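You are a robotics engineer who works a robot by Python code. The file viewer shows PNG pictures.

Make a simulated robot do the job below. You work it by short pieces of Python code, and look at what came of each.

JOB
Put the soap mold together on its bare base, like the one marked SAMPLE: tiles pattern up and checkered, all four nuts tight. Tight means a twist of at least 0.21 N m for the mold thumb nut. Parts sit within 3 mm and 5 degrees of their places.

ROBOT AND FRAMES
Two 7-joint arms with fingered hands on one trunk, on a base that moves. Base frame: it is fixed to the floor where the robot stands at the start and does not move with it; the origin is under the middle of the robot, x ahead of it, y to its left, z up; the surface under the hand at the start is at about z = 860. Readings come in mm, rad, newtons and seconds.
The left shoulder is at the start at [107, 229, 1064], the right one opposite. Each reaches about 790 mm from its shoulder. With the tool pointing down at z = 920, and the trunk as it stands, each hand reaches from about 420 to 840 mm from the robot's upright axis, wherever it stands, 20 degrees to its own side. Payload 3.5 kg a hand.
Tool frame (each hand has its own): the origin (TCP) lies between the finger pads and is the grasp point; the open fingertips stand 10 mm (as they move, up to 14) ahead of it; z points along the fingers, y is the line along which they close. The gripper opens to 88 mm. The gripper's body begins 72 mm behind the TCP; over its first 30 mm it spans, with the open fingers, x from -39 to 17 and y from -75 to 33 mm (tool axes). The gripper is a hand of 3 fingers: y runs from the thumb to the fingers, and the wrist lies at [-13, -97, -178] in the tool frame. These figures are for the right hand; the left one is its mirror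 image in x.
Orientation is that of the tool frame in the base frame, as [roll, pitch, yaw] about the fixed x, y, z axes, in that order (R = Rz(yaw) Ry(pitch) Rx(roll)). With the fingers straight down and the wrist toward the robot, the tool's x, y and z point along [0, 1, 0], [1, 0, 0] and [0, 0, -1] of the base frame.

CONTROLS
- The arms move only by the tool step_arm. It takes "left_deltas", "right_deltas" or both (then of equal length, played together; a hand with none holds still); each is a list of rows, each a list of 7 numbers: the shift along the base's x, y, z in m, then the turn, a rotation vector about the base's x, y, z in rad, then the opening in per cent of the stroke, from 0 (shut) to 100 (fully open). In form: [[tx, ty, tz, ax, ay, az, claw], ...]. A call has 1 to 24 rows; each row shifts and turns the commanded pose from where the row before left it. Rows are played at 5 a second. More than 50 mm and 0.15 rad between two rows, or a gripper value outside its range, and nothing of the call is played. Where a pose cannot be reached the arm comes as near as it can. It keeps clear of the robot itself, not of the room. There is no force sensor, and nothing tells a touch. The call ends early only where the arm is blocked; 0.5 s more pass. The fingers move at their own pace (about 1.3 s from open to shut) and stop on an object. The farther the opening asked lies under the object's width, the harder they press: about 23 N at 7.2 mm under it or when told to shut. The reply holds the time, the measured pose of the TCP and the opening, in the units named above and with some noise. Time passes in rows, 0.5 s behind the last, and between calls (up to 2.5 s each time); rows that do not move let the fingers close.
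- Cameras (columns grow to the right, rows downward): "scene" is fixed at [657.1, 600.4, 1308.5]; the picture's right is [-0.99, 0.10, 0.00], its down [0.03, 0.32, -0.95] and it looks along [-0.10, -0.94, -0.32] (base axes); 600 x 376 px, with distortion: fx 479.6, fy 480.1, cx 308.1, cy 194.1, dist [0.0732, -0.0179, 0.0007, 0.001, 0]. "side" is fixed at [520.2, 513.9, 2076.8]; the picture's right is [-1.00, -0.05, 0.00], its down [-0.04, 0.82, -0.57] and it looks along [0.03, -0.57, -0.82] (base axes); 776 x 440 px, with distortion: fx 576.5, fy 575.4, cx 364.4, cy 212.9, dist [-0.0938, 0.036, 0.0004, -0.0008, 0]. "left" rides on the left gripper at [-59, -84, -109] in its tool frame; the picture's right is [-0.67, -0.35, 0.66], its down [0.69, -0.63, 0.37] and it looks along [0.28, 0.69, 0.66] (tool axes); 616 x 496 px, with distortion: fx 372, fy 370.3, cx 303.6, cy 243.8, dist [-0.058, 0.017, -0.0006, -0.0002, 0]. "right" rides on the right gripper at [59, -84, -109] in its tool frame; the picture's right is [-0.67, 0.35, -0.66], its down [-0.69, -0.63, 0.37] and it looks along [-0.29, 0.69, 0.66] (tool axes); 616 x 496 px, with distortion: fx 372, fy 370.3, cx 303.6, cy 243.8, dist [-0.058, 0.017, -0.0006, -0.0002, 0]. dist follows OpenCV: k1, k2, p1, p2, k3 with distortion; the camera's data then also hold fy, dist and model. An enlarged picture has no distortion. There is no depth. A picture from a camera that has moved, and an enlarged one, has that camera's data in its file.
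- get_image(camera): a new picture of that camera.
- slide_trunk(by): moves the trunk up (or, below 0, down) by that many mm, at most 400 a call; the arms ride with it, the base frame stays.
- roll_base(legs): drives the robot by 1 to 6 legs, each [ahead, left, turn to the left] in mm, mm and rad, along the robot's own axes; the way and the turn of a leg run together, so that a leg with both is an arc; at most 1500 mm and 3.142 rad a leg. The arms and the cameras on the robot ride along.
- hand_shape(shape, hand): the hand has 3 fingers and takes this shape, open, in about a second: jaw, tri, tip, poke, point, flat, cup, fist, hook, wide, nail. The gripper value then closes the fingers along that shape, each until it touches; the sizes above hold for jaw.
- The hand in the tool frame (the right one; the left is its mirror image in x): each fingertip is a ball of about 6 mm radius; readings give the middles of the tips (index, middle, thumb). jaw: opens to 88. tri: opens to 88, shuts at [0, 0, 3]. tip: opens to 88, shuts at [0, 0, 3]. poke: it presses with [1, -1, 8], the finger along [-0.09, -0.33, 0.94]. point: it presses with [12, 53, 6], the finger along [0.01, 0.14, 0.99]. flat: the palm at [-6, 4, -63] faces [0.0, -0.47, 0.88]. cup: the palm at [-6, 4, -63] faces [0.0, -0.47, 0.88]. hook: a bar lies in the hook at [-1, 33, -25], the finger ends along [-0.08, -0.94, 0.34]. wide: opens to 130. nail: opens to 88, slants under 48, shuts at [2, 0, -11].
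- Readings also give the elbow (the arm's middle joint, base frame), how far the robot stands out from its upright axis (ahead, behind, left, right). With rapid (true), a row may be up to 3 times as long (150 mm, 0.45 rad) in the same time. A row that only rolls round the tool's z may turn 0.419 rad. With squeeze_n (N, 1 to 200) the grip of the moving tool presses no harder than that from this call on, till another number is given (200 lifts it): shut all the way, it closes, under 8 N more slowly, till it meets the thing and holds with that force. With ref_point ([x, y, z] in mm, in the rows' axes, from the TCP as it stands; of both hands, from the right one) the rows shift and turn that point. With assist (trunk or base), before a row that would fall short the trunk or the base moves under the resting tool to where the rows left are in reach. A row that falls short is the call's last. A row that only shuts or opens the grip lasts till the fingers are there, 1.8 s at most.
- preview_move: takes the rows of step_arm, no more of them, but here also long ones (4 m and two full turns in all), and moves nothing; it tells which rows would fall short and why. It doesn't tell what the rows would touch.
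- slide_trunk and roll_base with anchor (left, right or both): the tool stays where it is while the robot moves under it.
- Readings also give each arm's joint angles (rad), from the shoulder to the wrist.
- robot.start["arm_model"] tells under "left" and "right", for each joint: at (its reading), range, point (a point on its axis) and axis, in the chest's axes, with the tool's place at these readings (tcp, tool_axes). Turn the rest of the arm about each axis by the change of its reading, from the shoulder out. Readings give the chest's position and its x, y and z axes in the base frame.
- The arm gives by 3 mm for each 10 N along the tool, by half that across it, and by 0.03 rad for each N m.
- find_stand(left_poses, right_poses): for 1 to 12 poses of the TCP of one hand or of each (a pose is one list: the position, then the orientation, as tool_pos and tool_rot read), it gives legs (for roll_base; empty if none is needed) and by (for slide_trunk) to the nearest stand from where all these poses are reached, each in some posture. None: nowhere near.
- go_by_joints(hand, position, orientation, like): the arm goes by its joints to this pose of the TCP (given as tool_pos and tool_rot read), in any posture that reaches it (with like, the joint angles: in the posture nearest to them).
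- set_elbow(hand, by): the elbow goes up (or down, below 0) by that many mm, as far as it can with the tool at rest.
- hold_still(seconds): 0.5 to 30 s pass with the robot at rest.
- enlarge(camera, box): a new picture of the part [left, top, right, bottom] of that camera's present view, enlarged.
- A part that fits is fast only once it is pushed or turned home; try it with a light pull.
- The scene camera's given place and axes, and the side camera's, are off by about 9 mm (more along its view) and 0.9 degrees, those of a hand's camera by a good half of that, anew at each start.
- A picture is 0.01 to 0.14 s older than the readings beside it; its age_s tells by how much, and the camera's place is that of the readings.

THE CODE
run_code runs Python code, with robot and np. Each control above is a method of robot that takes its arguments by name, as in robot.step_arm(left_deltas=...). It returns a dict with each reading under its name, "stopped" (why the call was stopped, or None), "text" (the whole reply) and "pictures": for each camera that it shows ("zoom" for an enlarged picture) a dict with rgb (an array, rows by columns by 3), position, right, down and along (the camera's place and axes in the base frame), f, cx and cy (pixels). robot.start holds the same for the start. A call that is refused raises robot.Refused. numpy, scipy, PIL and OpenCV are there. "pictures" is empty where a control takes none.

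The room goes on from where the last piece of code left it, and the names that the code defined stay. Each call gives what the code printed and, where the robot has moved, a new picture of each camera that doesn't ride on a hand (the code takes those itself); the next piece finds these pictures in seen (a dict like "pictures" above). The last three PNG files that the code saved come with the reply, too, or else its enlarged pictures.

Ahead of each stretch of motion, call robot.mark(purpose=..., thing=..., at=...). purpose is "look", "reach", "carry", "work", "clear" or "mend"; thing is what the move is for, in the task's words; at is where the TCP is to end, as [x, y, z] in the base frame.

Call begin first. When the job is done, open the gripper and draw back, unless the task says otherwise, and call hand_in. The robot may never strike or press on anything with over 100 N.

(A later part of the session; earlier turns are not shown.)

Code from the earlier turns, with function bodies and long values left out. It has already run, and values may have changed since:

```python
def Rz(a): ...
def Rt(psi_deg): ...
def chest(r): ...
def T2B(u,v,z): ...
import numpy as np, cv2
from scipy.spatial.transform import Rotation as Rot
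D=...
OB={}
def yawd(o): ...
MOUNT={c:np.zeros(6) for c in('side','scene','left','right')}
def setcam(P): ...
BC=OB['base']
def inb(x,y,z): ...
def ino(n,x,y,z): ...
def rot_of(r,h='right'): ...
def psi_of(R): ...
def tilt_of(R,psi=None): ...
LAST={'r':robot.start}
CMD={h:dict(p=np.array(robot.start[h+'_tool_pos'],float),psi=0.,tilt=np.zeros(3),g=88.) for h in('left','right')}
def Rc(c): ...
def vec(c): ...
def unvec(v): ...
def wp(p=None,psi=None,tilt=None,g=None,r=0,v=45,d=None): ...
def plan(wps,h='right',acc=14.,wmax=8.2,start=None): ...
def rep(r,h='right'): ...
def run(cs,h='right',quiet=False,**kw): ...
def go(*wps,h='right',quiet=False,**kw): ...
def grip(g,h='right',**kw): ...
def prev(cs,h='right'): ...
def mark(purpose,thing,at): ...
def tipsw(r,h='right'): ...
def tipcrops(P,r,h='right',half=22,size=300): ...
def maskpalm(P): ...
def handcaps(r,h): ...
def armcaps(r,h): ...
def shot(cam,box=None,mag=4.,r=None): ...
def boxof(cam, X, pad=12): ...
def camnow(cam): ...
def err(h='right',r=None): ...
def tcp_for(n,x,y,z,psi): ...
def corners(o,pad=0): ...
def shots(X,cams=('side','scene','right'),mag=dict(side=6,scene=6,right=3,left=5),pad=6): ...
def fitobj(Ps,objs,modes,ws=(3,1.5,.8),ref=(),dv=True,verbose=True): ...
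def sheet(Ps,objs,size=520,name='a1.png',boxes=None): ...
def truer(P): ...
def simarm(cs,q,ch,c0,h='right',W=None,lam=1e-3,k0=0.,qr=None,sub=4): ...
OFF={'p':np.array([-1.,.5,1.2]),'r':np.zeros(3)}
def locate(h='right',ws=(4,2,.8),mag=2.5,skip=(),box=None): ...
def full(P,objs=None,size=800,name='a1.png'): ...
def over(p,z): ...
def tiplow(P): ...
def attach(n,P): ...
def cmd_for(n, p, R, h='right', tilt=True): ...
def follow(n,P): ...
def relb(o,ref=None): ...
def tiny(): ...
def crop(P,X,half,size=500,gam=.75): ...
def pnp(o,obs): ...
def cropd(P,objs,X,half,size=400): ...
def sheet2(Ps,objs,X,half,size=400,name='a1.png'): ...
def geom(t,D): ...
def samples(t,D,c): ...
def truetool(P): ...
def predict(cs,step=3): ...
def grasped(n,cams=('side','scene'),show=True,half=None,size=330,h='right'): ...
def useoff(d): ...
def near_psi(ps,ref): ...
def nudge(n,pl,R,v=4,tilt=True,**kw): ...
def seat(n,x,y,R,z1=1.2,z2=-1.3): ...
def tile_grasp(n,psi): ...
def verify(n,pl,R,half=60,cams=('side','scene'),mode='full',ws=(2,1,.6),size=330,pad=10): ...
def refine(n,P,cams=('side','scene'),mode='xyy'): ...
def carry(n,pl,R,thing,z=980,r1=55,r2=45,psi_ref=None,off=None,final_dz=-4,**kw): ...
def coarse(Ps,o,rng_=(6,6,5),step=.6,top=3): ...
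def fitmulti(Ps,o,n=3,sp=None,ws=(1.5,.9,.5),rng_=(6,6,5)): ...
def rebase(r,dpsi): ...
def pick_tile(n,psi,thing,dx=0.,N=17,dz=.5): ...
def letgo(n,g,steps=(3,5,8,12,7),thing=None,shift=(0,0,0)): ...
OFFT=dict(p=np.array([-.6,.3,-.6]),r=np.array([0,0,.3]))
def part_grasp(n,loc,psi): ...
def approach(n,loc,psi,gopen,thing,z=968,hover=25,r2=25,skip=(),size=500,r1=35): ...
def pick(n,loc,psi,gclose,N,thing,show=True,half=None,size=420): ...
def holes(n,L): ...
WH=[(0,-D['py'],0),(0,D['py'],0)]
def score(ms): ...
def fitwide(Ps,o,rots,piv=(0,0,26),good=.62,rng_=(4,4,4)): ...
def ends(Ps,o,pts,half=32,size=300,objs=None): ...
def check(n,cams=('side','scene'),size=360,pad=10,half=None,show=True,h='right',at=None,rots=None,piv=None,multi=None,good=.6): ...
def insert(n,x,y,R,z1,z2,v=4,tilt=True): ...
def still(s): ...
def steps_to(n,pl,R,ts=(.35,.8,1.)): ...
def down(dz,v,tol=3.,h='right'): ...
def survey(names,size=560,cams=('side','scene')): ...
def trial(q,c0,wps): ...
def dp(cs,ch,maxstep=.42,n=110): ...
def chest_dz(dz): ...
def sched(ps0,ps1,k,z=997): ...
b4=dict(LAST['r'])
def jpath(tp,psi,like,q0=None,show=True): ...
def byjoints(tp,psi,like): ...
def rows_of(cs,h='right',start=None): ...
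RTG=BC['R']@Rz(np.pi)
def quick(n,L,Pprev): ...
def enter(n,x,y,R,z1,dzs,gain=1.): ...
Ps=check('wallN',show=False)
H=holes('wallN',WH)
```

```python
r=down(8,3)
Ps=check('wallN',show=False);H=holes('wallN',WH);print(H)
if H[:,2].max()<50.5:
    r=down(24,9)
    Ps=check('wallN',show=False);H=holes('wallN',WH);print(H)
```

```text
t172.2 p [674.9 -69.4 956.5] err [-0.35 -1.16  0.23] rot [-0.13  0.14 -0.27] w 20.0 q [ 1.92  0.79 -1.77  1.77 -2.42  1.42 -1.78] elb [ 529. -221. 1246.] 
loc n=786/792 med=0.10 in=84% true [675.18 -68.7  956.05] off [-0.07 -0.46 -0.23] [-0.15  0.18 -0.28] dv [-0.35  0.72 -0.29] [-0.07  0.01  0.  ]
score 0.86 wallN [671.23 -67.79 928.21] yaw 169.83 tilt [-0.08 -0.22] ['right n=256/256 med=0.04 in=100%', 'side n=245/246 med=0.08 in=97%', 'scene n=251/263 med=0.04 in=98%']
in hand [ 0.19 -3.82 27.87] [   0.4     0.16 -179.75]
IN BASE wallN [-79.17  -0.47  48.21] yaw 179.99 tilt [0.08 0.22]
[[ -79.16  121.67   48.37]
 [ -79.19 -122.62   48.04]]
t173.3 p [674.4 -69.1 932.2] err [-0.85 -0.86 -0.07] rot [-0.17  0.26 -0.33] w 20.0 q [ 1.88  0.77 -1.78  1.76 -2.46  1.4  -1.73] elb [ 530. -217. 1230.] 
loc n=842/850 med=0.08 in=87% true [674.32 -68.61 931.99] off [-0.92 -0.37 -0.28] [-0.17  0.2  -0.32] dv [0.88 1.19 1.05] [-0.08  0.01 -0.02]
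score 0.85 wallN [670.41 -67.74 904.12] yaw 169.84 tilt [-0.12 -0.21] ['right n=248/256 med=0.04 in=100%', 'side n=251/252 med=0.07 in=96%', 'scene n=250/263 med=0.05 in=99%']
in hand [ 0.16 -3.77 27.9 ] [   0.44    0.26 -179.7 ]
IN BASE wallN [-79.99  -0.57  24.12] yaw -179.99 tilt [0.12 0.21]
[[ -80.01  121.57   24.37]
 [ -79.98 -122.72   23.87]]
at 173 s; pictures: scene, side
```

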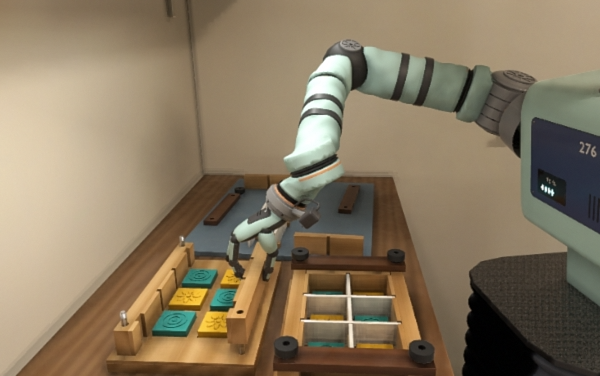

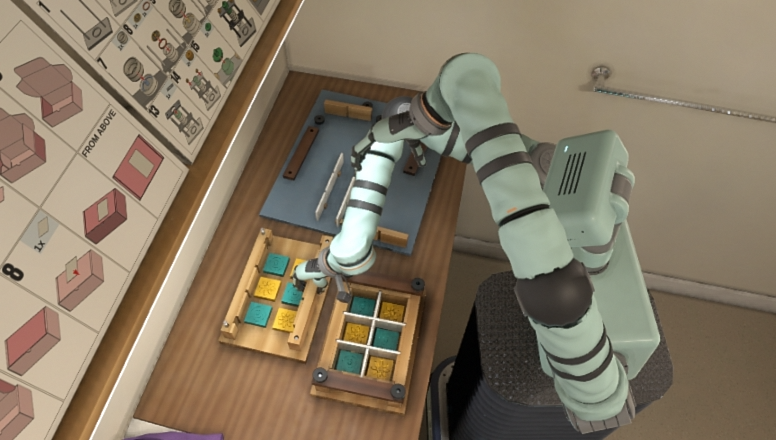

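```python
r=down(24.2,9)
r=letgo('wallN',37,steps=(3,6,10,14,10),thing='near side wall')
o=OB['wallN'];o['p']=inb(-80,-.5,.3);o['R']=RTG.copy()
Pb_=survey(['wallF','wallN'],size=480)
```

```text
t174.1 p [674.1 -68.8 907.3] err [-1.15 -0.56 -0.77] rot [-0.13  0.14 -0.27] w 20.0 q [ 1.83  0.74 -1.8   1.75 -2.51  1.38 -1.69] elb [ 534. -212. 1216.] 
t176.9 p [673.7 -70.4 949.9] err [-1.55 -2.16 -1.17] rot [-0.13  0.14 -0.33] w 35.9 q [ 1.88  0.78 -1.75  1.76 -2.45  1.43 -1.78] elb [ 531. -219. 1239.] 
base [749.27 -81.31 880.  ] -10.18 0.74
wallF  [79.9  -0.47  0.29]    0.16 [-0.04 -0.14] 0.72
wallN  [-79.92   0.12   0.25]  179.99 [-0.03 -0.05] 0.85
at 177 s; pictures: scene, side, a1.png
```

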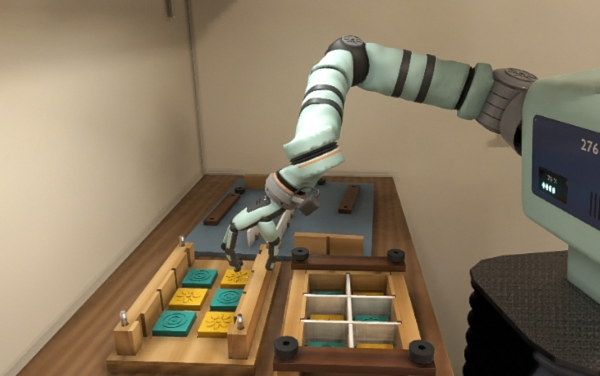

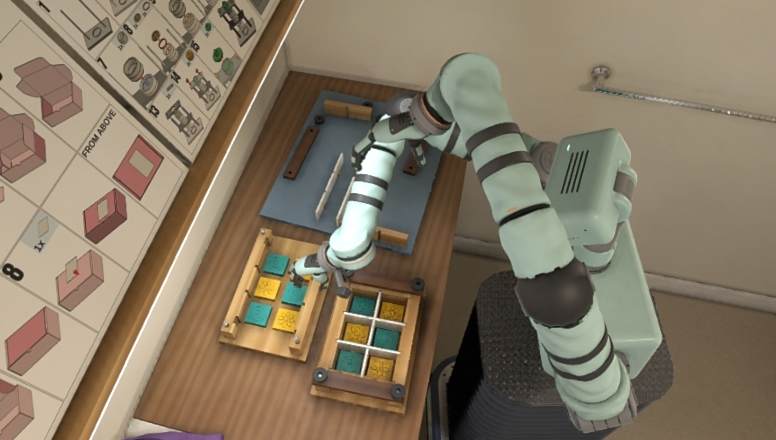

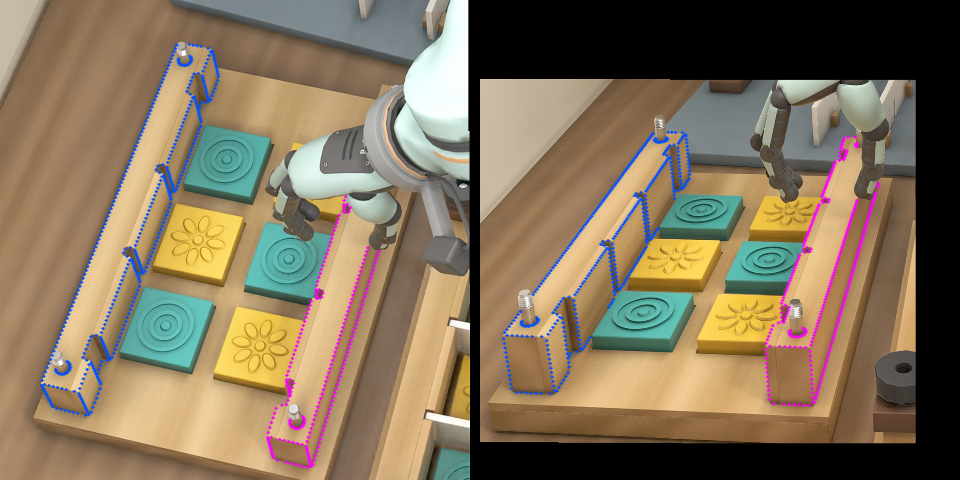

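```python
chH=chest(LAST['r']);chL=chest(b4)
def chest_h(t):
    from scipy.spatial.transform import Slerp
    return chL[0]+(chH[0]-chL[0])*t,Slerp([0,1],Rot.from_matrix([chL[1],chH[1]]))(t).as_matrix()
def task_path(p0,ps0,p1,ps1,z=985):
    c0=dict(p=p0,psi=ps0,tilt=np.zeros(3),g=20.);cs=[c0,dict(c0,p=over(p0,(z+p0[2])/2)),dict(c0,p=over(p0,z))]
    for t in np.arange(1,15)/14: cs.append(dict(c0,p=over(p0+(p1-p0)*t,z),psi=ps0+(ps1-ps0)*t))
    return cs+[dict(cs[-1],p=over(p1,(z+p1[2])/2)),dict(cs[-1],p=p1)]
TS=[('endL',ino('endL',0,0,30),-104.4,inb(0,-104.5,30),-100.2),('endR',ino('endR',0,0,30),-100.8,inb(0,104.5,30),79.8),('ldiv',ino('ldiv',0,0,30),-14,inb(0,0,30),-10),
('sdivR',ino('sdivR',0,0,30),-14,inb(-20,33,30),79.8),('sdivL',ino('sdivL',0,0,30),-14,inb(-20,-33,30),79.8),('barF',ino('barF',0,0,12),-15,inb(0,122,52),79.8),('barN',ino('barN',0,0,12),-18,inb(0,-122,52),79.8)]
for t in (0,.3,.6,1.):
    s=''
    for n,p0,a,p1,b in TS:
        outs=dp(task_path(p0,a,p1,b),chest_h(t),maxstep=.55,n=60) or []
        s+=' %s:'%n+','.join('%s%.2f'%('AB'[int(Q[-1,5]<0)],v) for v,Q,E in outs)
    print(t,s)
tiny()
```

```text
0  endL:A0.29,B0.03 endR:B0.64 ldiv:A0.40,B0.51 sdivR:B0.50 sdivL:B0.27 barF:B0.75 barN:
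0.3  endL:A0.34,B0.12 endR:B0.66 ldiv:A0.51,B0.55 sdivR:B0.53 sdivL:B0.31 barF:B0.67 barN:
0.6  endL:A0.39,B0.20 endR:B0.65 ldiv:A0.53,B0.61 sdivR:B0.54 sdivL:B0.36 barF:A0.07,B0.52 barN:
1.0  endL:A0.47,B0.17 endR: ldiv:A0.47,B0.67 sdivR:B0.58 sdivL:B0.44 barF: barN:A0.02,B0.09
at 177 s; pictures: none, as the robot has not moved
```

```python
CMD['right']['psi']-=360
useoff(dict(p=np.array([-.5,-.3,0]),r=np.zeros(3)))
psi=yawd(OB['endL']);LOC=(0,7.5,29);g=part_grasp('endL',LOC,psi);mark('reach','end wall',g)
cs=plan([wp(over(CMD['right']['p'],978),r=25),wp(over(g-OFF['p'],978),psi,np.zeros(3),g=32)]);predict(cs);assert prev(cs)
r=run(cs)
r=robot.slide_trunk(by=-50);LAST['r']=r
for h in CMD: CMD[h]['p']=CMD[h]['p']+[0,0,-50]
rep(r)
P=locate(skip=['endL']);refine('endL',P);full(P,size=500)
```

```text
pred end [ 1.93  1.11 -1.8   2.03 -2.22  2.27 -0.89] elb [ 498. -310. 1266.] minz 1244 minV -309 margin 0.43 j5 err 0.0
15 every row is in reach
t180.2 p [ 536.7 -250.5  977.9] err [-0.64 -0.18 -0.1 ] rot [ 0.23 -0.18  0.22] w 33.7 q [ 1.95  1.1  -1.83  2.04 -2.2   2.24 -0.87] elb [ 498. -307. 1272.] 
t181.4 p [ 535.6 -251.3  930.2] err [-1.74 -0.98  2.2 ] rot [ 0.05 -0.19  0.04] w 32.0 q [ 2.14  1.14 -1.94  2.12 -2.09  2.15 -0.77] elb [ 509. -306. 1236.] 
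loc n=940/967 med=0.12 in=89% true [ 535.89 -251.33  929.5 ] off [-1.45 -1.02  1.5 ] [ 0.15 -0.1  -0.07] dv [ 0.85 -0.95 -0.3 ] [-0.02  0.15 -0.09]
endL [ 528.73 -247.82  870.25] yaw -104.43 tilt [0. 0.] ['right n=136/136 med=0.09 in=94%', 'side n=93/96 med=0.10 in=84%', 'scene n=146/174 med=0.10 in=66%']
at 181 s; pictures: scene, side, a1.png
```

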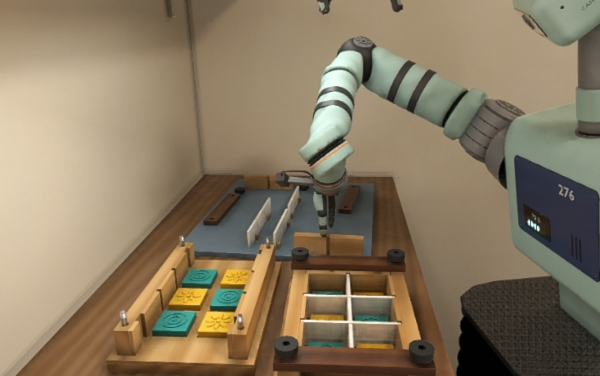

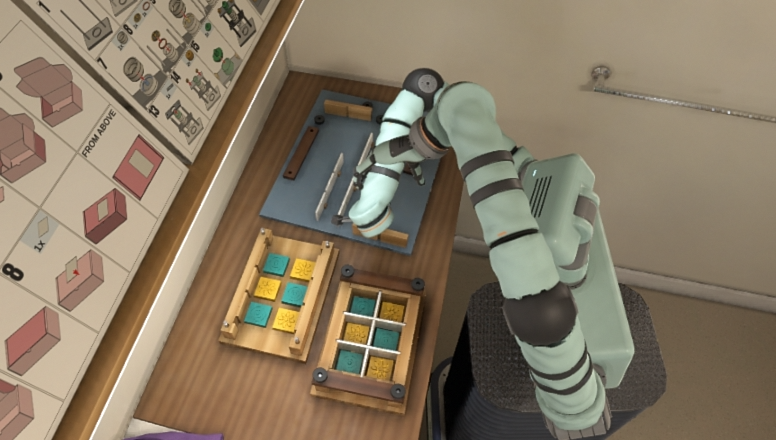

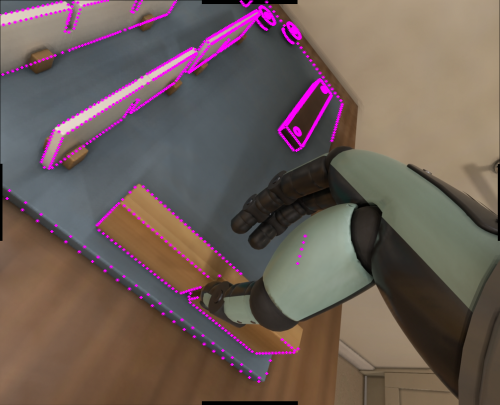

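```python
def pick(n,loc,psi,gclose,N,thing,show=False,half=None,size=420,dy=0.):
    g=part_grasp(n,loc,psi)+Rt(psi)@[0,dy,0];mark('reach',thing,g)
    go(wp(g-OFF['p'],near_psi(psi,CMD['right']['psi'])-OFF['r'][2],v=20),quiet=True);r=grip(gclose,squeeze_n=N);print(r['right_fingertips'])
    Ps=grasped(n,show=show,half=half,size=size);assert OB[n]['score']>.45,'poor fit';return Ps
Ps=pick('endL',LOC,yawd(OB['endL']),3,15,'end wall')
RTG=BC['R']@Rz(np.radians(-90.25));OFFB=dict(p=np.array([-.5,0,.8]),r=np.zeros(3))
r=carry('endL',(.15,-104.83,48),RTG,'end wall',z=990,r1=40,r2=30,final_dz=-48)
EH=[(0,-68.6,0),(0,68.6,0)]
Ps=check('endL',half=95,size=420);print(holes('endL',EH))
```

```text
t183.6 p [ 537.3 -250.4  899.1] err [-0.99 -1.    1.35] rot [ 0.13 -0.09 -0.13] w 10.5 q [ 2.05  1.11 -1.94  2.11 -2.11  2.1  -0.71] elb [ 519. -300. 1214.] 
[[4.7, 9.1, 3.7], [-9.2, 10.8, 2.8], [0.0, -14.2, 2.9]]
loc n=733/750 med=0.09 in=93% true [ 537.75 -250.04  898.53] off [-0.53 -0.64  0.78] [ 0.12  0.09 -0.16] dv [ 0.6  -0.24  0.45] [-0.03  0.08 -0.  ]
score 0.66 endL [ 528.9  -246.84  870.4 ] yaw -103.28 tilt [-0.01 -1.64] ['right n=107/107 med=0.09 in=99%', 'side n=67/68 med=0.08 in=97%', 'scene n=136/166 med=0.12 in=87%']
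in hand [-9.31 -0.83 28.15] [ 0.12 -1.73  1.24]
pred end [ 2.1   0.6  -2.04  0.99 -2.03  2.18 -1.47] elb [ 541. -150. 1203.] minz 1203 minV -305 margin 0.40 j4 err 0.0
10 every row is in reach
t186.7 p [ 739.5 -187.6  953.8] err [-0.74  0.46 -1.49] rot [0.1  0.07 0.15] w 9.2 q [ 2.1   0.6  -2.05  1.   -2.    2.16 -1.45] elb [ 541. -152. 1206.] 
loc n=1612/1662 med=0.11 in=85% true [ 739.82 -188.86  953.44] off [-0.42 -0.8  -1.85] [0.14 0.05 0.06] dv [ 0.52 -0.01  1.27] [ 0.02  0.17 -0.  ]
score 0.72 endL [ 732.93 -184.58  925.4 ] yaw -99.87 tilt [0.95 2.22] ['right n=109/110 med=0.04 in=100%', 'side n=103/105 med=0.08 in=95%', 'scene n=186/186 med=0.08 in=82%']
in hand [-7.5  -1.9  28.15] [1.11 0.38 1.74]
IN BASE endL [   2.17 -104.53   45.4 ] yaw -89.70 tilt [ 2.22 -0.94]
[[ -66.42 -104.85   44.26]
 [  70.76 -104.21   46.53]]
at 187 s; pictures: scene, side, a1.png
```

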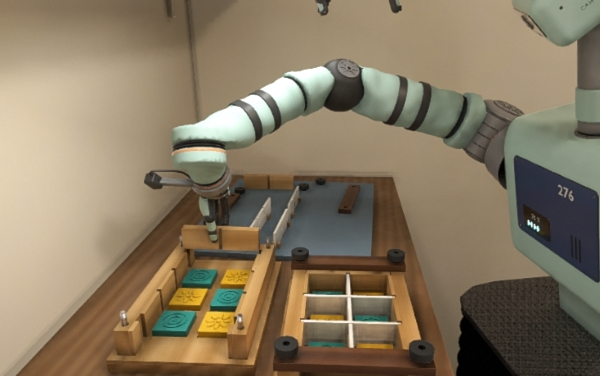

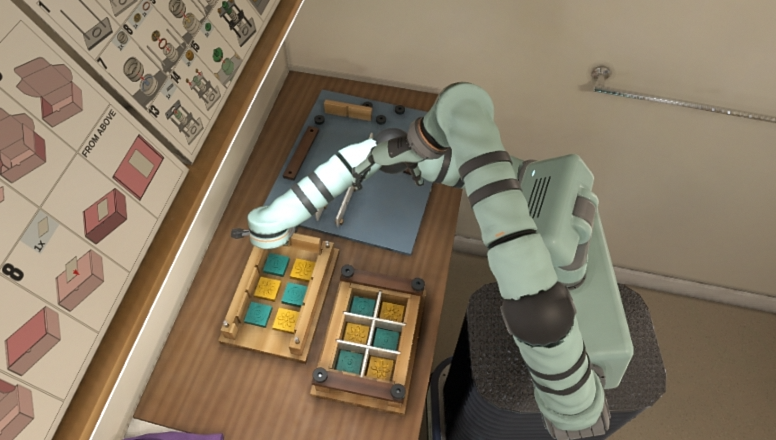

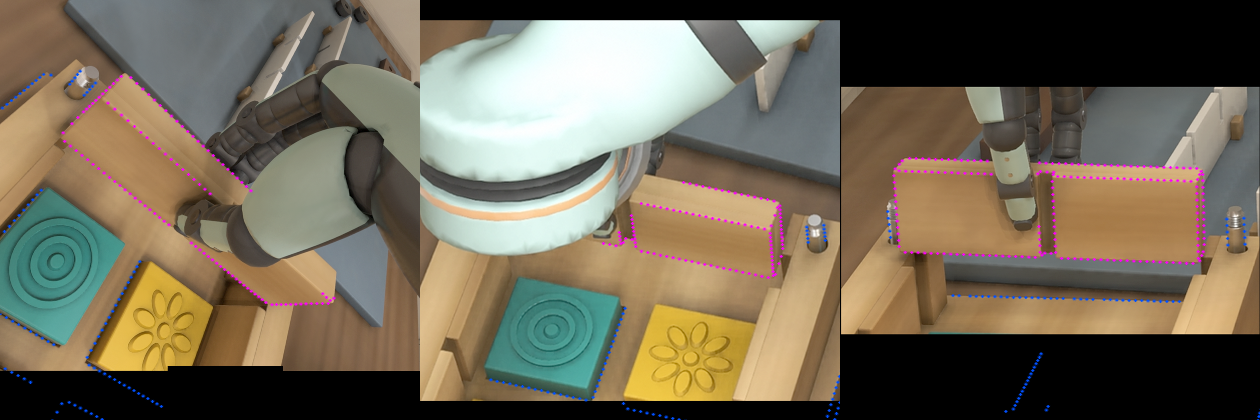

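```python
def misfit(n,pl,R,L):
    o=OB[n];H=holes(n,L);T=np.array([np.array(pl,float)+BC['R'].T@R@np.array(l,float) for l in L]);return H-T
TGT=(.15,-104.83)
r=steps_to('endL',(*TGT,43),RTG)
Ps=check('endL',show=False);e=misfit('endL',(*TGT,0),RTG,EH);print(e)
if np.abs(e[:,:2]).max()<1.5 and OB['endL']['score']>.55:
    r=enter('endL',*TGT,RTG,42,(1,3.5,6),gain=.85)
    Ps=check('endL',show=False);e=misfit('endL',(*TGT,0),RTG,EH);print(e)
```

```text
step [-1.43  0.98 -2.43] -0.55 [-2.01  1.32 -0.01]
t188.5 p [ 738.5 -187.3  953. ] err [-0.32 -0.22  0.14] rot [ 0.14 -0.02  0.14] w 9.2 q [ 2.1   0.56 -2.09  0.96 -2.    2.2  -1.49] elb [ 541. -141. 1201.] 
loc n=1607/1649 med=0.12 in=87% true [ 738.81 -187.41  952.37] off [-0.01 -0.33 -0.5 ] [ 0.13 -0.07  0.17] dv [ 0.7  -0.17  1.09] [-0.05  0.02 -0.11]
score 0.74 endL [ 731.37 -184.07  924.34] yaw -100.43 tilt [ 0.09 -0.02] ['right n=109/111 med=0.06 in=100%', 'side n=96/96 med=0.13 in=98%', 'scene n=185/186 med=0.07 in=84%']
in hand [-7.49 -1.9  28.15] [1.07 0.34 1.62]
IN BASE endL [   0.54 -104.3    44.34] yaw -90.26 tilt [-0.02 -0.09]
[[ 0.39  0.53 44.23]
 [ 0.39  0.52 44.44]]
corr [-0.37 -0.4  -2.35] 0.01 [ 0.04  0.08 -0.  ]
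t189.6 p [ 737.2 -186.6  944.4] err [-1.25  0.88 -0.11] rot [ 0.1  -0.1   0.24] w 9.5 q [ 2.09  0.56 -2.08  0.97 -2.01  2.18 -1.47] elb [ 539. -143. 1198.] 
loc n=1593/1653 med=0.11 in=86% true [ 737.96 -187.91  944.43] off [-0.49 -0.43 -0.08] [ 0.09 -0.19  0.18] dv [0.56 0.17 0.7 ] [0.05 0.03 0.03]
score 0.72 endL [ 730.17 -184.43  916.31] yaw -101.12 tilt [2.09 0.03] ['right n=112/113 med=0.04 in=98%', 'side n=90/91 med=0.15 in=90%', 'scene n=177/177 med=0.08 in=81%']
in hand [-7.88 -1.96 28.24] [3.04 0.41 0.91]
IN BASE endL [  -0.58 -104.87   36.31] yaw -90.94 tilt [-0.   -2.09]
[[-0.68  0.79 33.81]
 [-0.79 -0.87 38.82]]
at 190 s; pictures: scene, side
```

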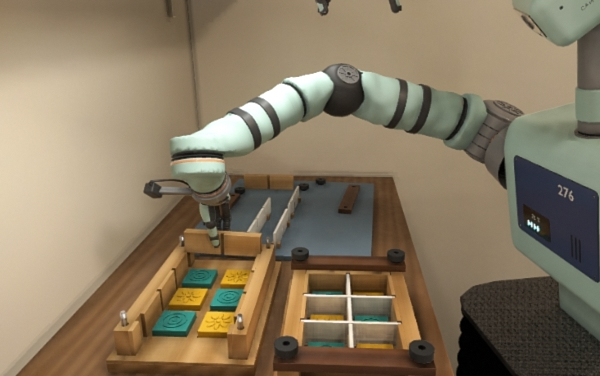

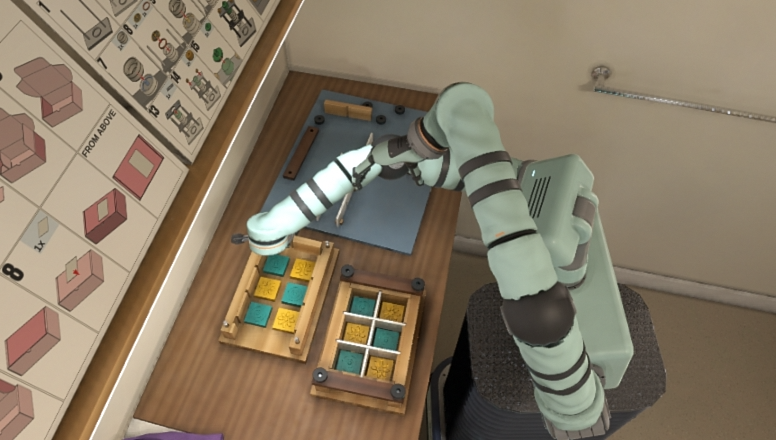

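```python
r=steps_to('endL',(*TGT,31.5),RTG,ts=(.3,.65,1.))
Ps=check('endL',show=False);e=misfit('endL',(*TGT,0),RTG,EH);print(e)
if e[:,2].max()<35:
    r=steps_to('endL',(*TGT,16),RTG,ts=(.2,.5,.8,1.))
    Ps=check('endL',show=False);e=misfit('endL',(*TGT,0),RTG,EH);print(e)
```

```text
step [ 1.78 -0.17 -5.14] 0.71 [ 0.34  2.06 -0.01]
t190.5 p [ 739.5 -188.3  940.5] err [-0.72 -0.66  1.12] rot [-0.06 -0.1   0.08] w 9.5 q [ 2.07  0.53 -2.1   0.91 -2.    2.2  -1.54] elb [ 542. -133. 1191.] 
loc n=1542/1576 med=0.12 in=87% true [ 739.57 -188.15  939.54] off [-0.65 -0.5   0.17] [ 0.01 -0.08  0.05] dv [-0.48  0.36  0.47] [-0.11 -0.05 -0.04]
score 0.70 endL [ 730.08 -184.44  911.85] yaw -101.00 tilt [-1.6   0.04] ['right n=109/111 med=0.04 in=99%', 'side n=96/96 med=0.17 in=97%', 'scene n=174/174 med=0.10 in=91%']
in hand [-8.52 -2.01 28.18] [1.53 0.56 0.48]
IN BASE endL [  -0.67 -104.89   31.85] yaw -90.82 tilt [0.06 1.6 ]
[[-0.79  0.62 33.77]
 [-0.85 -0.74 29.94]]
step [  0.09   0.17 -15.58] 0.55 [-0.36 -1.56  0.01]
t191.6 p [ 738.4 -187.1  924.1] err [-1.92  0.37  0.31] rot [ 0.21  0.25 -0.15] w 9.5 q [ 2.05  0.54 -2.08  0.94 -2.    2.15 -1.47] elb [ 546. -139. 1185.] 
loc n=1576/1621 med=0.11 in=86% true [ 739.73 -188.32  923.79] off [-0.59 -0.85 -0.01] [ 0.2   0.29 -0.13] dv [ 0.99 -0.79  0.39] [-0.05  0.08  0.03]
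score 0.67 endL [ 730.95 -184.76  895.8 ] yaw -100.77 tilt [-0.29  0.13] ['right n=100/103 med=0.07 in=98%', 'side n=78/80 med=0.20 in=88%', 'scene n=158/158 med=0.09 in=80%']
in hand [-8.36 -2.03 28.27] [1.63 0.57 0.32]
IN BASE endL [   0.25 -105.06   15.8 ] yaw -90.60 tilt [0.13 0.29]
[[ 0.11  0.19 16.15]
 [ 0.1  -0.64 15.46]]
at 192 s; pictures: scene, side
```

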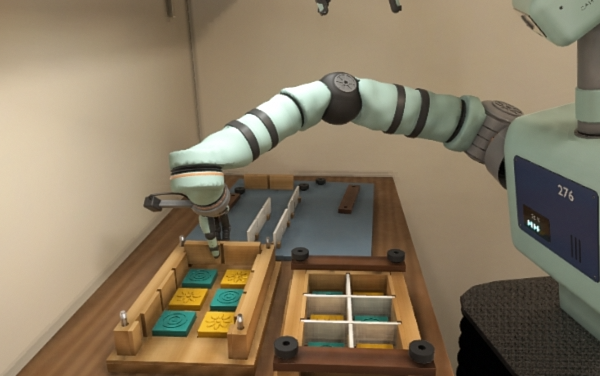

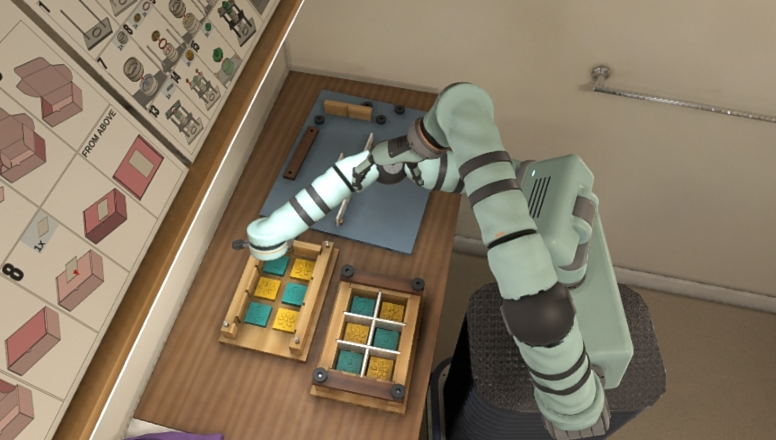

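```python
r=down(15.6,7)
r=letgo('endL',27,steps=(3,6,10,14,10),thing='end wall')
o=OB['endL'];o['p']=inb(.2,-105,.3);o['R']=RTG.copy()
Pb_=survey(['wallF','wallN','endL'],size=420)
ch=chest(LAST['r'])
psiE=yawd(OB['endR']);gE=part_grasp('endR',LOC,psiE)
for v,Q,E in dp(task_path(gE,psiE,inb(-8.5,104.5,29),79.8),ch,maxstep=.5,n=90): print(v,np.hstack([Q,E.round()])[[0,2,6,10,14,-1]]);likeE=Q[2]
for pm,psm in [(T2B(700,-250,1040),-100),(T2B(680,-330,1060),-70)]:
    cs=plan([wp(pm,psm,np.zeros(3))]);out=simarm(cs,LAST['r']['right_joint angles'],ch,CMD['right'])
    q1=jpath(over(gE,1000),psiE,likeE,out[-1][0])
```

```text
t192.6 p [ 737.9 -189.   907.8] err [-2.42 -1.53 -0.39] rot [ 0.21  0.25 -0.15] w 9.5 q [ 2.02  0.54 -2.07  0.94 -2.    2.13 -1.44] elb [ 550. -138. 1173.] 
t195.3 p [ 738.6 -188.4  950.1] err [-1.72 -0.93 -1.09] rot [ 0.32  0.23 -0.16] w 25.4 q [ 2.1   0.55 -2.11  0.94 -1.99  2.19 -1.52] elb [ 540. -137. 1201.] 
base [749.28 -81.31 880.  ] -10.17 0.74
wallF  [79.92 -0.45  0.27]    0.18 [-0.01 -0.14] 0.63
wallN  [-79.95   0.22   0.19]  179.99 [ 0.01 -0.05] 0.86
endL   [   0.1  -106.66    0.15]  -90.17 [-1.82 -0.04] 0.72
0.6847883431074062 [[   1.57    1.47   -1.76    0.98    1.82   -1.59    2.2   466.   -410.   1146.  ]
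 [   1.55    1.52   -1.39    0.96    1.79   -1.91    2.2   457.   -416.   1157.  ]
 [   0.92    1.46   -0.42    1.7     1.62   -2.02    1.92  434.   -441.   1091.  ]
 [   0.99    0.92   -0.18    1.81    1.56   -2.12    1.28  499.   -344.    993.  ]
 [   1.28    0.42   -0.18    1.38    1.61   -2.07    0.44  539.   -181.    989.  ]
 [   1.46    0.29   -0.48    0.83    1.74   -1.67   -0.27  541.   -118.   1026.  ]]
q0 [ 2.46  1.24 -2.28  1.64 -2.14  2.15 -1.54] q1 [ 1.57  1.52 -1.37  0.94  1.79 -1.96  2.19]
[[ 696 -250 1044  683 -153 1222  464 -327 1288  755 -165 1153]
 [ 740 -175 1020  703 -172 1219  472 -336 1269  785 -168 1162]
 [ 798 -110 1050  721 -198 1215  478 -347 1250  810 -199 1169]
 [ 871 -108 1118  736 -229 1210  480 -358 1232  820 -243 1157]
 [ 934 -191 1174  748 -265 1204  480 -369 1214  818 -276 1133]
 [ 956 -324 1175  755 -306 1197  478 -381 1198  819 -296 1121]
 [ 921 -447 1122  757 -350 1190  473 -392 1184  829 -329 1124]
 [ 844 -519 1051  753 -396 1184  466 -404 1171  833 -389 1124]
 [ 755 -541 1000  743 -444 1178  457 -415 1161  814 -457 1109]]
q0 [ 2.72  1.66 -2.39  1.89 -2.4   1.98 -2.  ] q1 [ 1.57  1.52 -1.37  0.94  1.79 -1.96  2.19]
[[ 676 -330 1064  616 -253 1242  387 -425 1257  685 -227 1173]
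 [ 725 -252 1061  641 -267 1245  398 -420 1252  726 -227 1209]
 [ 783 -189 1111  665 -284 1246  410 -417 1245  763 -263 1240]
 [ 848 -193 1191  686 -303 1244  421 -414 1235  784 -321 1235]
 [ 901 -274 1245  705 -325 1238  432 -412 1224  789 -360 1196]
 [ 919 -393 1234  721 -349 1229  441 -411 1211  792 -367 1160]
 [ 891 -493 1163  733 -377 1215  448 -411 1196  805 -372 1146]
 [ 829 -541 1072  741 -409 1199  454 -412 1179  819 -406 1136]
 [ 755 -541 1000  743 -444 1178  457 -415 1161  814 -457 1109]]
at 195 s; pictures: scene, side, a1.png
```

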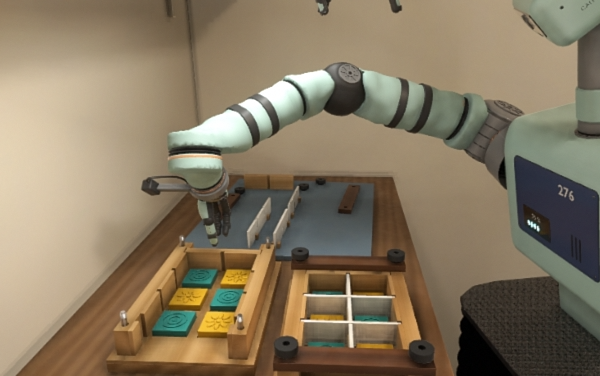

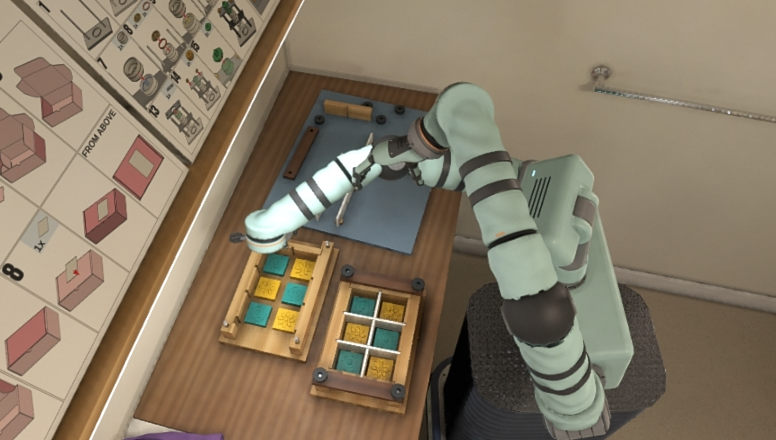

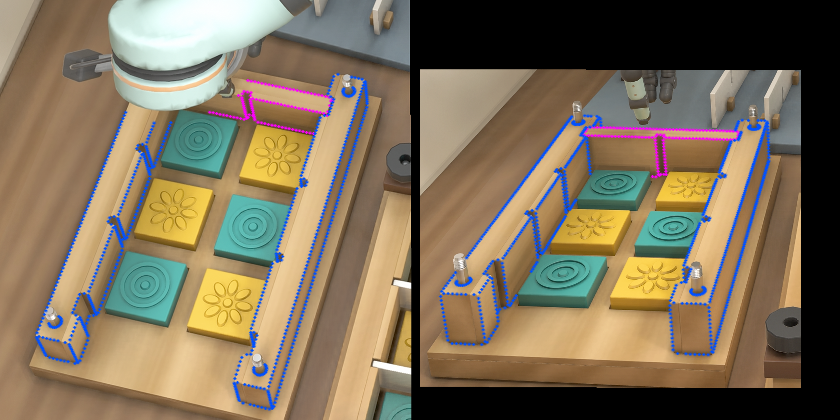

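```python
OB['endL']['p']=inb(.1,-105.4,.3);OB['endL']['R']=BC['R']@Rz(np.radians(-90.2))
for pm,psm,pe,pse in [(T2B(660,-270,1050),-100,T2B(680,-480,1030),-100),(T2B(680,-260,1060),-100,T2B(660,-500,1060),-100)]:
    cs=plan([wp(pm,psm,np.zeros(3))]);out=simarm(cs,LAST['r']['right_joint angles'],ch,CMD['right'])
    q1=jpath(pe,pse,np.array([1.9,1.8,-1.8,1.4,1.8,-1.9,2.3]),out[-1][0])
tiny()
```

```text
q0 [ 2.6   1.37 -2.35  1.81 -2.2   2.22 -1.54] q1 [ 1.99  1.79 -1.76  1.54  2.03 -2.19  2.61]
[[ 656 -270 1054  643 -173 1232  433 -359 1294  715 -185 1163]
 [ 685 -193 1027  653 -192 1228  435 -372 1279  734 -187 1169]
 [ 726 -117 1056  661 -213 1223  435 -385 1264  747 -212 1171]
 [ 788 -102 1125  668 -237 1219  432 -397 1250  745 -243 1155]
 [ 849 -169 1177  673 -263 1215  427 -409 1238  733 -254 1135]
 [ 875 -283 1173  676 -291 1212  420 -420 1226  732 -255 1137]
 [ 845 -389 1121  676 -321 1209  410 -431 1216  747 -280 1152]
 [ 770 -453 1062  673 -352 1208  400 -441 1208  755 -336 1153]
 [ 680 -480 1030  667 -383 1208  387 -450 1202  738 -396 1139]]
q0 [ 2.57  1.3  -2.33  1.71 -2.17  2.21 -1.58] q1 [ 2.04  1.87 -1.73  1.55  2.06 -2.29  2.58]
[[ 676 -260 1064  663 -163 1242  444 -341 1299  735 -175 1173]
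 [ 708 -183 1040  669 -186 1239  444 -359 1283  752 -179 1183]
 [ 751 -111 1078  674 -211 1237  441 -376 1267  763 -209 1191]
 [ 809 -107 1156  677 -240 1235  435 -393 1253  759 -247 1178]
 [ 862 -189 1212  677 -270 1234  426 -408 1240  744 -265 1159]
 [ 876 -312 1206  675 -302 1233  414 -423 1227  738 -272 1162]
 [ 834 -418 1150  669 -336 1233  401 -437 1217  745 -301 1177]
 [ 752 -476 1089  660 -369 1235  385 -449 1209  743 -358 1180]
 [ 660 -500 1060  647 -403 1238  367 -459 1202  718 -416 1169]]
at 195 s; pictures: none, as the robot has not moved
```

```python
mark('reach','end wall',gE)
cs=plan([wp(over(CMD['right']['p'],990),r=30),wp(T2B(660,-270,1050),-100,np.zeros(3),g=32)]);assert prev(cs)
r=run(cs)
r=byjoints(T2B(690,-485,1030),psiE,np.array([1.9,1.8,-1.7,1.4,2.0,-2.15,2.55]))
if r:
    useoff(OFFT)
    cs=plan([wp(over(gE,965),r=40),wp(gE+[0,0,28]-OFF['p'])]);predict(cs);assert prev(cs)
    r=run(cs);P=locate(skip=['endR']);refine('endR',P);full(P,size=450)
```

```text
9 every row is in reach
t198.1 p [ 599.4 -386.3 1050.3] err [-1.02 -1.59  0.3 ] rot [ 0.13  0.21 -0.14] w 29.5 q [ 2.56  1.39 -2.28  1.82 -2.27  2.29 -1.57] elb [ 432. -368. 1284.] 
q0 [ 2.56  1.39 -2.28  1.82 -2.27  2.29 -1.57] q1 [ 1.92  1.76 -1.69  1.47  2.03 -2.2   2.59]
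[[ 656 -270 1052  643 -173 1230  436 -365 1284  714 -186 1161]
 [ 686 -196 1026  654 -192 1227  438 -376 1269  735 -187 1168]
 [ 728 -120 1055  665 -214 1223  438 -387 1255  750 -211 1171]
 [ 791 -102 1126  673 -238 1219  435 -398 1242  751 -243 1157]
 [ 855 -169 1181  679 -265 1216  431 -409 1230  741 -256 1137]
 [ 883 -286 1179  683 -294 1212  425 -419 1219  742 -259 1139]
 [ 855 -395 1126  685 -325 1210  417 -429 1210  757 -285 1153]
 [ 780 -459 1063  683 -356 1208  408 -438 1203  766 -341 1154]
 [ 690 -485 1030  678 -388 1208  397 -447 1197  750 -401 1139]]
t202.4 p [ 591.5 -602.1 1030.2] err [ 0.39 -0.51  0.2 ] rot [ 0.15 -0.03  0.21] w 29.8 q [ 2.    1.77 -1.76  1.49  2.04 -2.2   2.6 ] elb [ 392. -449. 1198.] 
pred end [ 1.68  1.52 -1.79  1.02  1.85 -1.67  2.21] elb [ 459. -414. 1160.] minz 1160 minV -444 margin 0.45 j7 err 0.0
6 every row is in reach
t204.0 p [ 645.6 -667.9  928.8] err [0.4  0.35 0.95] rot [ 0.02 -0.06  0.1 ] w 29.8 q [ 1.67  1.52 -1.76  1.02  1.84 -1.68  2.21] elb [ 458. -415. 1161.] 
loc n=141/141 med=0.10 in=85% true [ 645.75 -669.6   928.46] off [ 0.55 -1.35  0.61] [ 0.08  0.14 -0.  ] dv [ 0.45 -0.91 -0.32] [-0.15  0.25 -0.03]
endR [ 636.36 -665.8   870.25] yaw -100.97 tilt [0. 0.] ['right n=129/129 med=0.07 in=82%', 'side n=192/193 med=0.17 in=78%', 'scene n=197/200 med=0.27 in=73%']
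at 204 s; pictures: scene, side, a1.png
```

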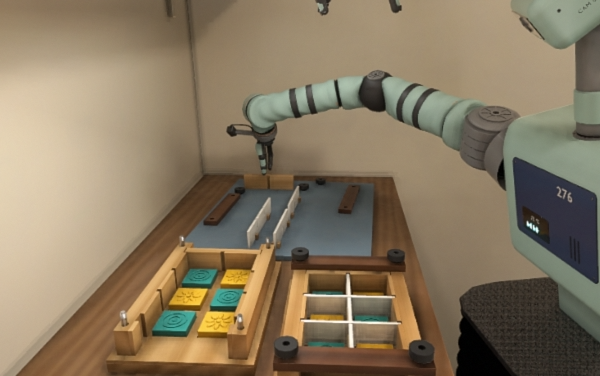

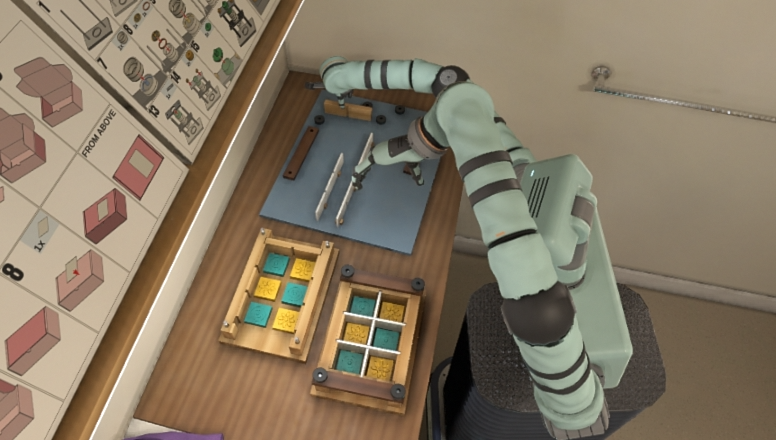

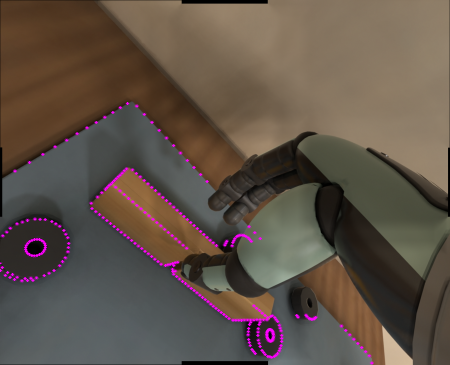

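```python
Ps=pick('endR',LOC,yawd(OB['endR']),3,15,'end wall',dy=1.)
RTG=BC['R']@Rz(np.radians(89.72));TGT=(-.18,104.53);OFFB=dict(p=np.array([-.7,.6,0]),r=np.zeros(3))
r=carry('endR',(*TGT,49),RTG,'end wall',z=988,r1=40,r2=30,final_dz=-49,psi_ref=80)
Ps=check('endR',half=95,size=380);print(misfit('endR',(*TGT,0),RTG,EH))
```

```text
t206.4 p [ 645.  -668.6  897.8] err [ 1.13 -1.06 -0.84] rot [ 0.02 -0.06  0.25] w 12.2 q [ 1.6   1.5  -1.77  1.03  1.82 -1.61  2.23] elb [ 463. -417. 1148.] 
[[4.8, 10.2, 2.8], [-8.8, 10.3, 2.3], [-0.3, -12.8, 2.3]]
loc n=143/143 med=0.13 in=86% true [ 644.73 -669.26  898.25] off [ 0.86 -1.72 -0.39] [0.08 0.05 0.17] dv [ 0.93 -2.06  0.18] [-0.13  0.17 -0.02]
score 0.56 endR [ 636.35 -665.98  870.35] yaw -98.51 tilt [-0.09  0.87] ['right n=106/108 med=0.02 in=94%', 'side n=159/161 med=0.12 in=70%', 'scene n=170/174 med=0.29 in=74%']
in hand [-8.81 -1.62 27.91] [-0.04  0.8   2.29]
pred end [ 1.74  0.53 -1.17  0.89  2.28 -1.33 -0.29] elb [ 559. -151. 1112.] minz 1111 minV -436 margin 0.57 j5 err 0.0
24 every row is in reach
t209.7 p [ 702.4 -321.5  989.1] err [0.71 1.59 1.1 ] rot [ 0.21  0.14 -0.09] w 9.9 q [ 1.84  1.54 -1.54  1.87  1.65 -1.32  1.49] elb [ 451. -410. 1188.] 
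t212.8 p [761.3  24.7 958.1] err [1.33 0.55 1.16] rot [ 0.11 -0.2   0.22] w 10.2 q [ 1.73  0.53 -1.15  0.9   2.26 -1.33 -0.29] elb [ 558. -153. 1112.] 
loc n=521/534 med=0.07 in=97% true [760.65  25.21 957.62] off [0.68 1.06 0.68] [-0.01 -0.22  0.16] dv [-0.08  0.51  1.12] [-0.18  0.16 -0.02]
score 0.27 endR [768.    16.45 929.24] yaw 79.93 tilt [-0.16  1.5 ] ['right n=47/128 med=0.18 in=87%', 'side n=74/129 med=0.18 in=70%', 'scene n=75/151 med=0.13 in=84%']
[((0, 0, 0), np.float64(0.37)), ((2, 0, 0), np.float64(0.26)), ((-2, 0, 0), np.float64(0.33)), ((4, 0, 0), np.float64(0.22)), ((-4, 0, 0), np.float64(0.35)), ((0, 4, 0), np.float64(0.27)), ((0, -4, 0), np.float64(0.21)), ((7, 0, 0), np.float64(0.25)), ((-7, 0, 0), np.float64(0.23))]
endR [768.84  22.51 928.34] yaw 76.40 tilt [0.35 0.71] ['right n=78/111 med=0.04 in=99%', 'side n=87/132 med=0.26 in=71%', 'scene n=86/153 med=0.15 in=87%']
in hand [-8.49 -1.28 29.29] [ 0.51  1.55 -1.02]
IN BASE endR [  0.91 105.63  48.34] yaw 86.57 tilt [-0.69  0.39]
[[ 0.97 -2.67 47.92]
 [ 1.22  4.88 48.76]]
at 213 s; pictures: scene, side, a1.png
```

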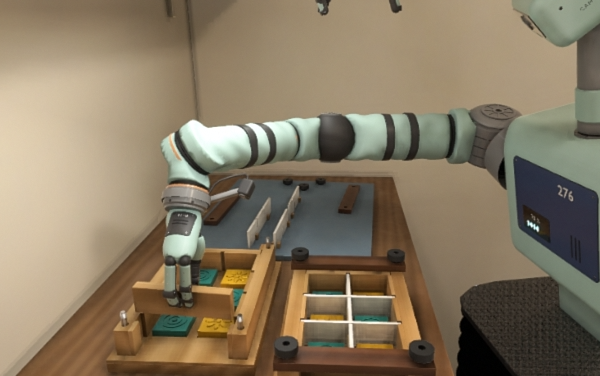

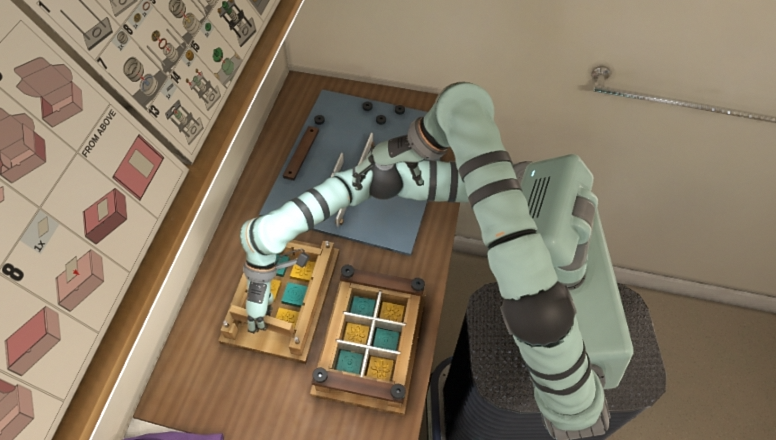

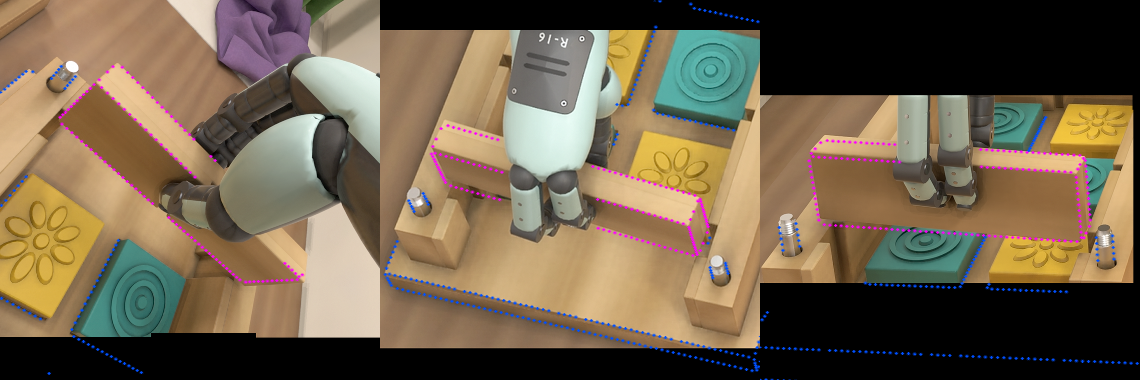

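```python
ROTS=[(0,0,0),(0,0,-2.5),(0,0,2.5),(2,0,0),(-2,0,0),(0,0,-5),(0,0,5),(2,0,-2.5),(-2,0,-2.5),(2,0,2.5),(-2,0,2.5),(4,0,0),(-4,0,0),(0,4,0),(0,-4,0),(0,0,-8),(0,0,8)]
_check=check
def check(n,**kw):
    kw.setdefault('rots',ROTS);return _check(n,**kw)
o=OB['endR'];ms=fitwide(Ps,o,ROTS);attach('endR',Ps[0]);print(relb(o),misfit('endR',(*TGT,0),RTG,EH))
sheet2(Ps,[o],corners(o).mean(0),90,380)
```

```text
[((0, 0, 0), np.float64(0.81))]
endR [768.96  21.3  929.27] yaw 75.49 tilt [-0.57  1.17] ['right n=116/116 med=0.06 in=100%', 'side n=128/131 med=0.07 in=98%', 'scene n=143/152 med=0.04 in=99%']
in hand [-8.88 -2.42 28.34] [-0.4   2.02 -1.92]
(array([  1.25, 104.46,  49.27]), np.float64(85.66138470988217), array([-1.21, -0.48])) [[ 1.23 -4.91 49.95]
 [ 1.63  4.78 48.6 ]]
at 213 s; pictures: a1.png
```

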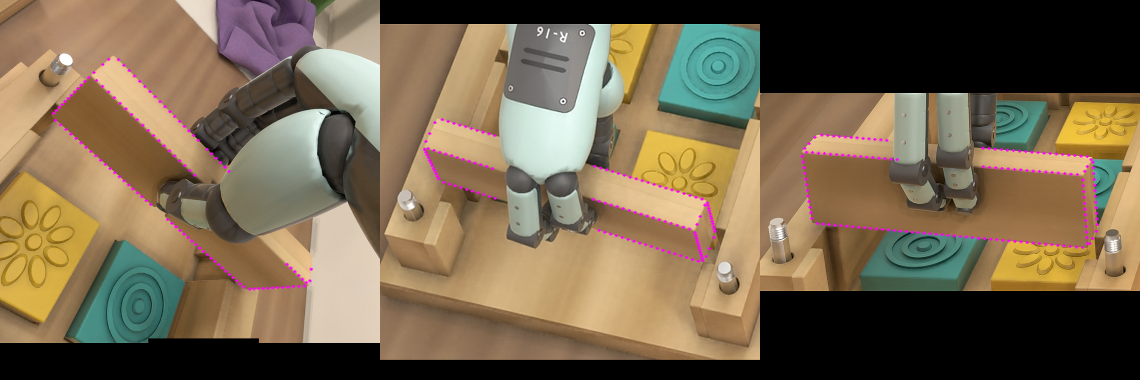

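```python
def thread(n,TGT,RTG,L,ztop,tol=1.3,depth=(1,3.5,6.5),first=True):
    for k in range(3):
        if first or k: steps_to(n,(*TGT,ztop+2.8),RTG,ts=(.25,.6,.9,1.) if k==0 else (.5,1.))
        Ps=check(n,show=False);e=misfit(n,(*TGT,0),RTG,L);print('misfit',e.ravel())
        if OB[n]['score']<.5: return False,Ps
        if np.abs(e[:,:2]).max()<tol and abs(e[0,2]-e[1,2])<2.5: break
    else: return False,Ps
    enter(n,*TGT,RTG,ztop+1.8,depth,gain=.85)
    Ps=check(n,show=False);e=misfit(n,(*TGT,0),RTG,L);print('misfit',e.ravel())
    return e[:,2].max()<ztop-1.5 and OB[n]['score']>.5,Ps
import io,contextlib
def brief(f,*a,keep=('misfit','STOP','pred','base ','hold','tight'),**k):
    s=io.StringIO()
    try:
        with contextlib.redirect_stdout(s): return f(*a,**k)
    finally:
        ls=s.getvalue().split('\n');print('\n'.join(l for l in ls if any(w in l for w in keep)));print('  last:',[l for l in ls if l.startswith('t1') or l.startswith('t2') or l.startswith('t3') or l.startswith('t4') or l.startswith('t5') or l.startswith('t6')][-1:],[l[:60] for l in ls if l.startswith('in hand')][-1:])
ok,Ps=brief(thread,'endR',TGT,RTG,EH,40.3);print(ok,OB['endR']['score'])
```

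```text
misfit [-1.61  3.69 40.71 -1.41 -3.76 43.75]
misfit [-0.55  0.24 42.01 -0.55 -0.34 42.08]
misfit [ 0.24  0.76 36.48  0.23  0.04 36.84]
  last: ['t216.3 p [759.2  23.6 944.8] err [-0.75  0.1  -0.32] rot [0.19 0.34 0.26] w 9.8 q [ 1.72  0.56 -1.19  0.94  2.28 -1.26 -0.33] elb [ 559. -160. 1106.] '] ['in hand [-8.54 -2.04 28.44] [0.66 2.16 1.69]']
True 0.7836159622113186
at 216 s; pictures: scene, side
```

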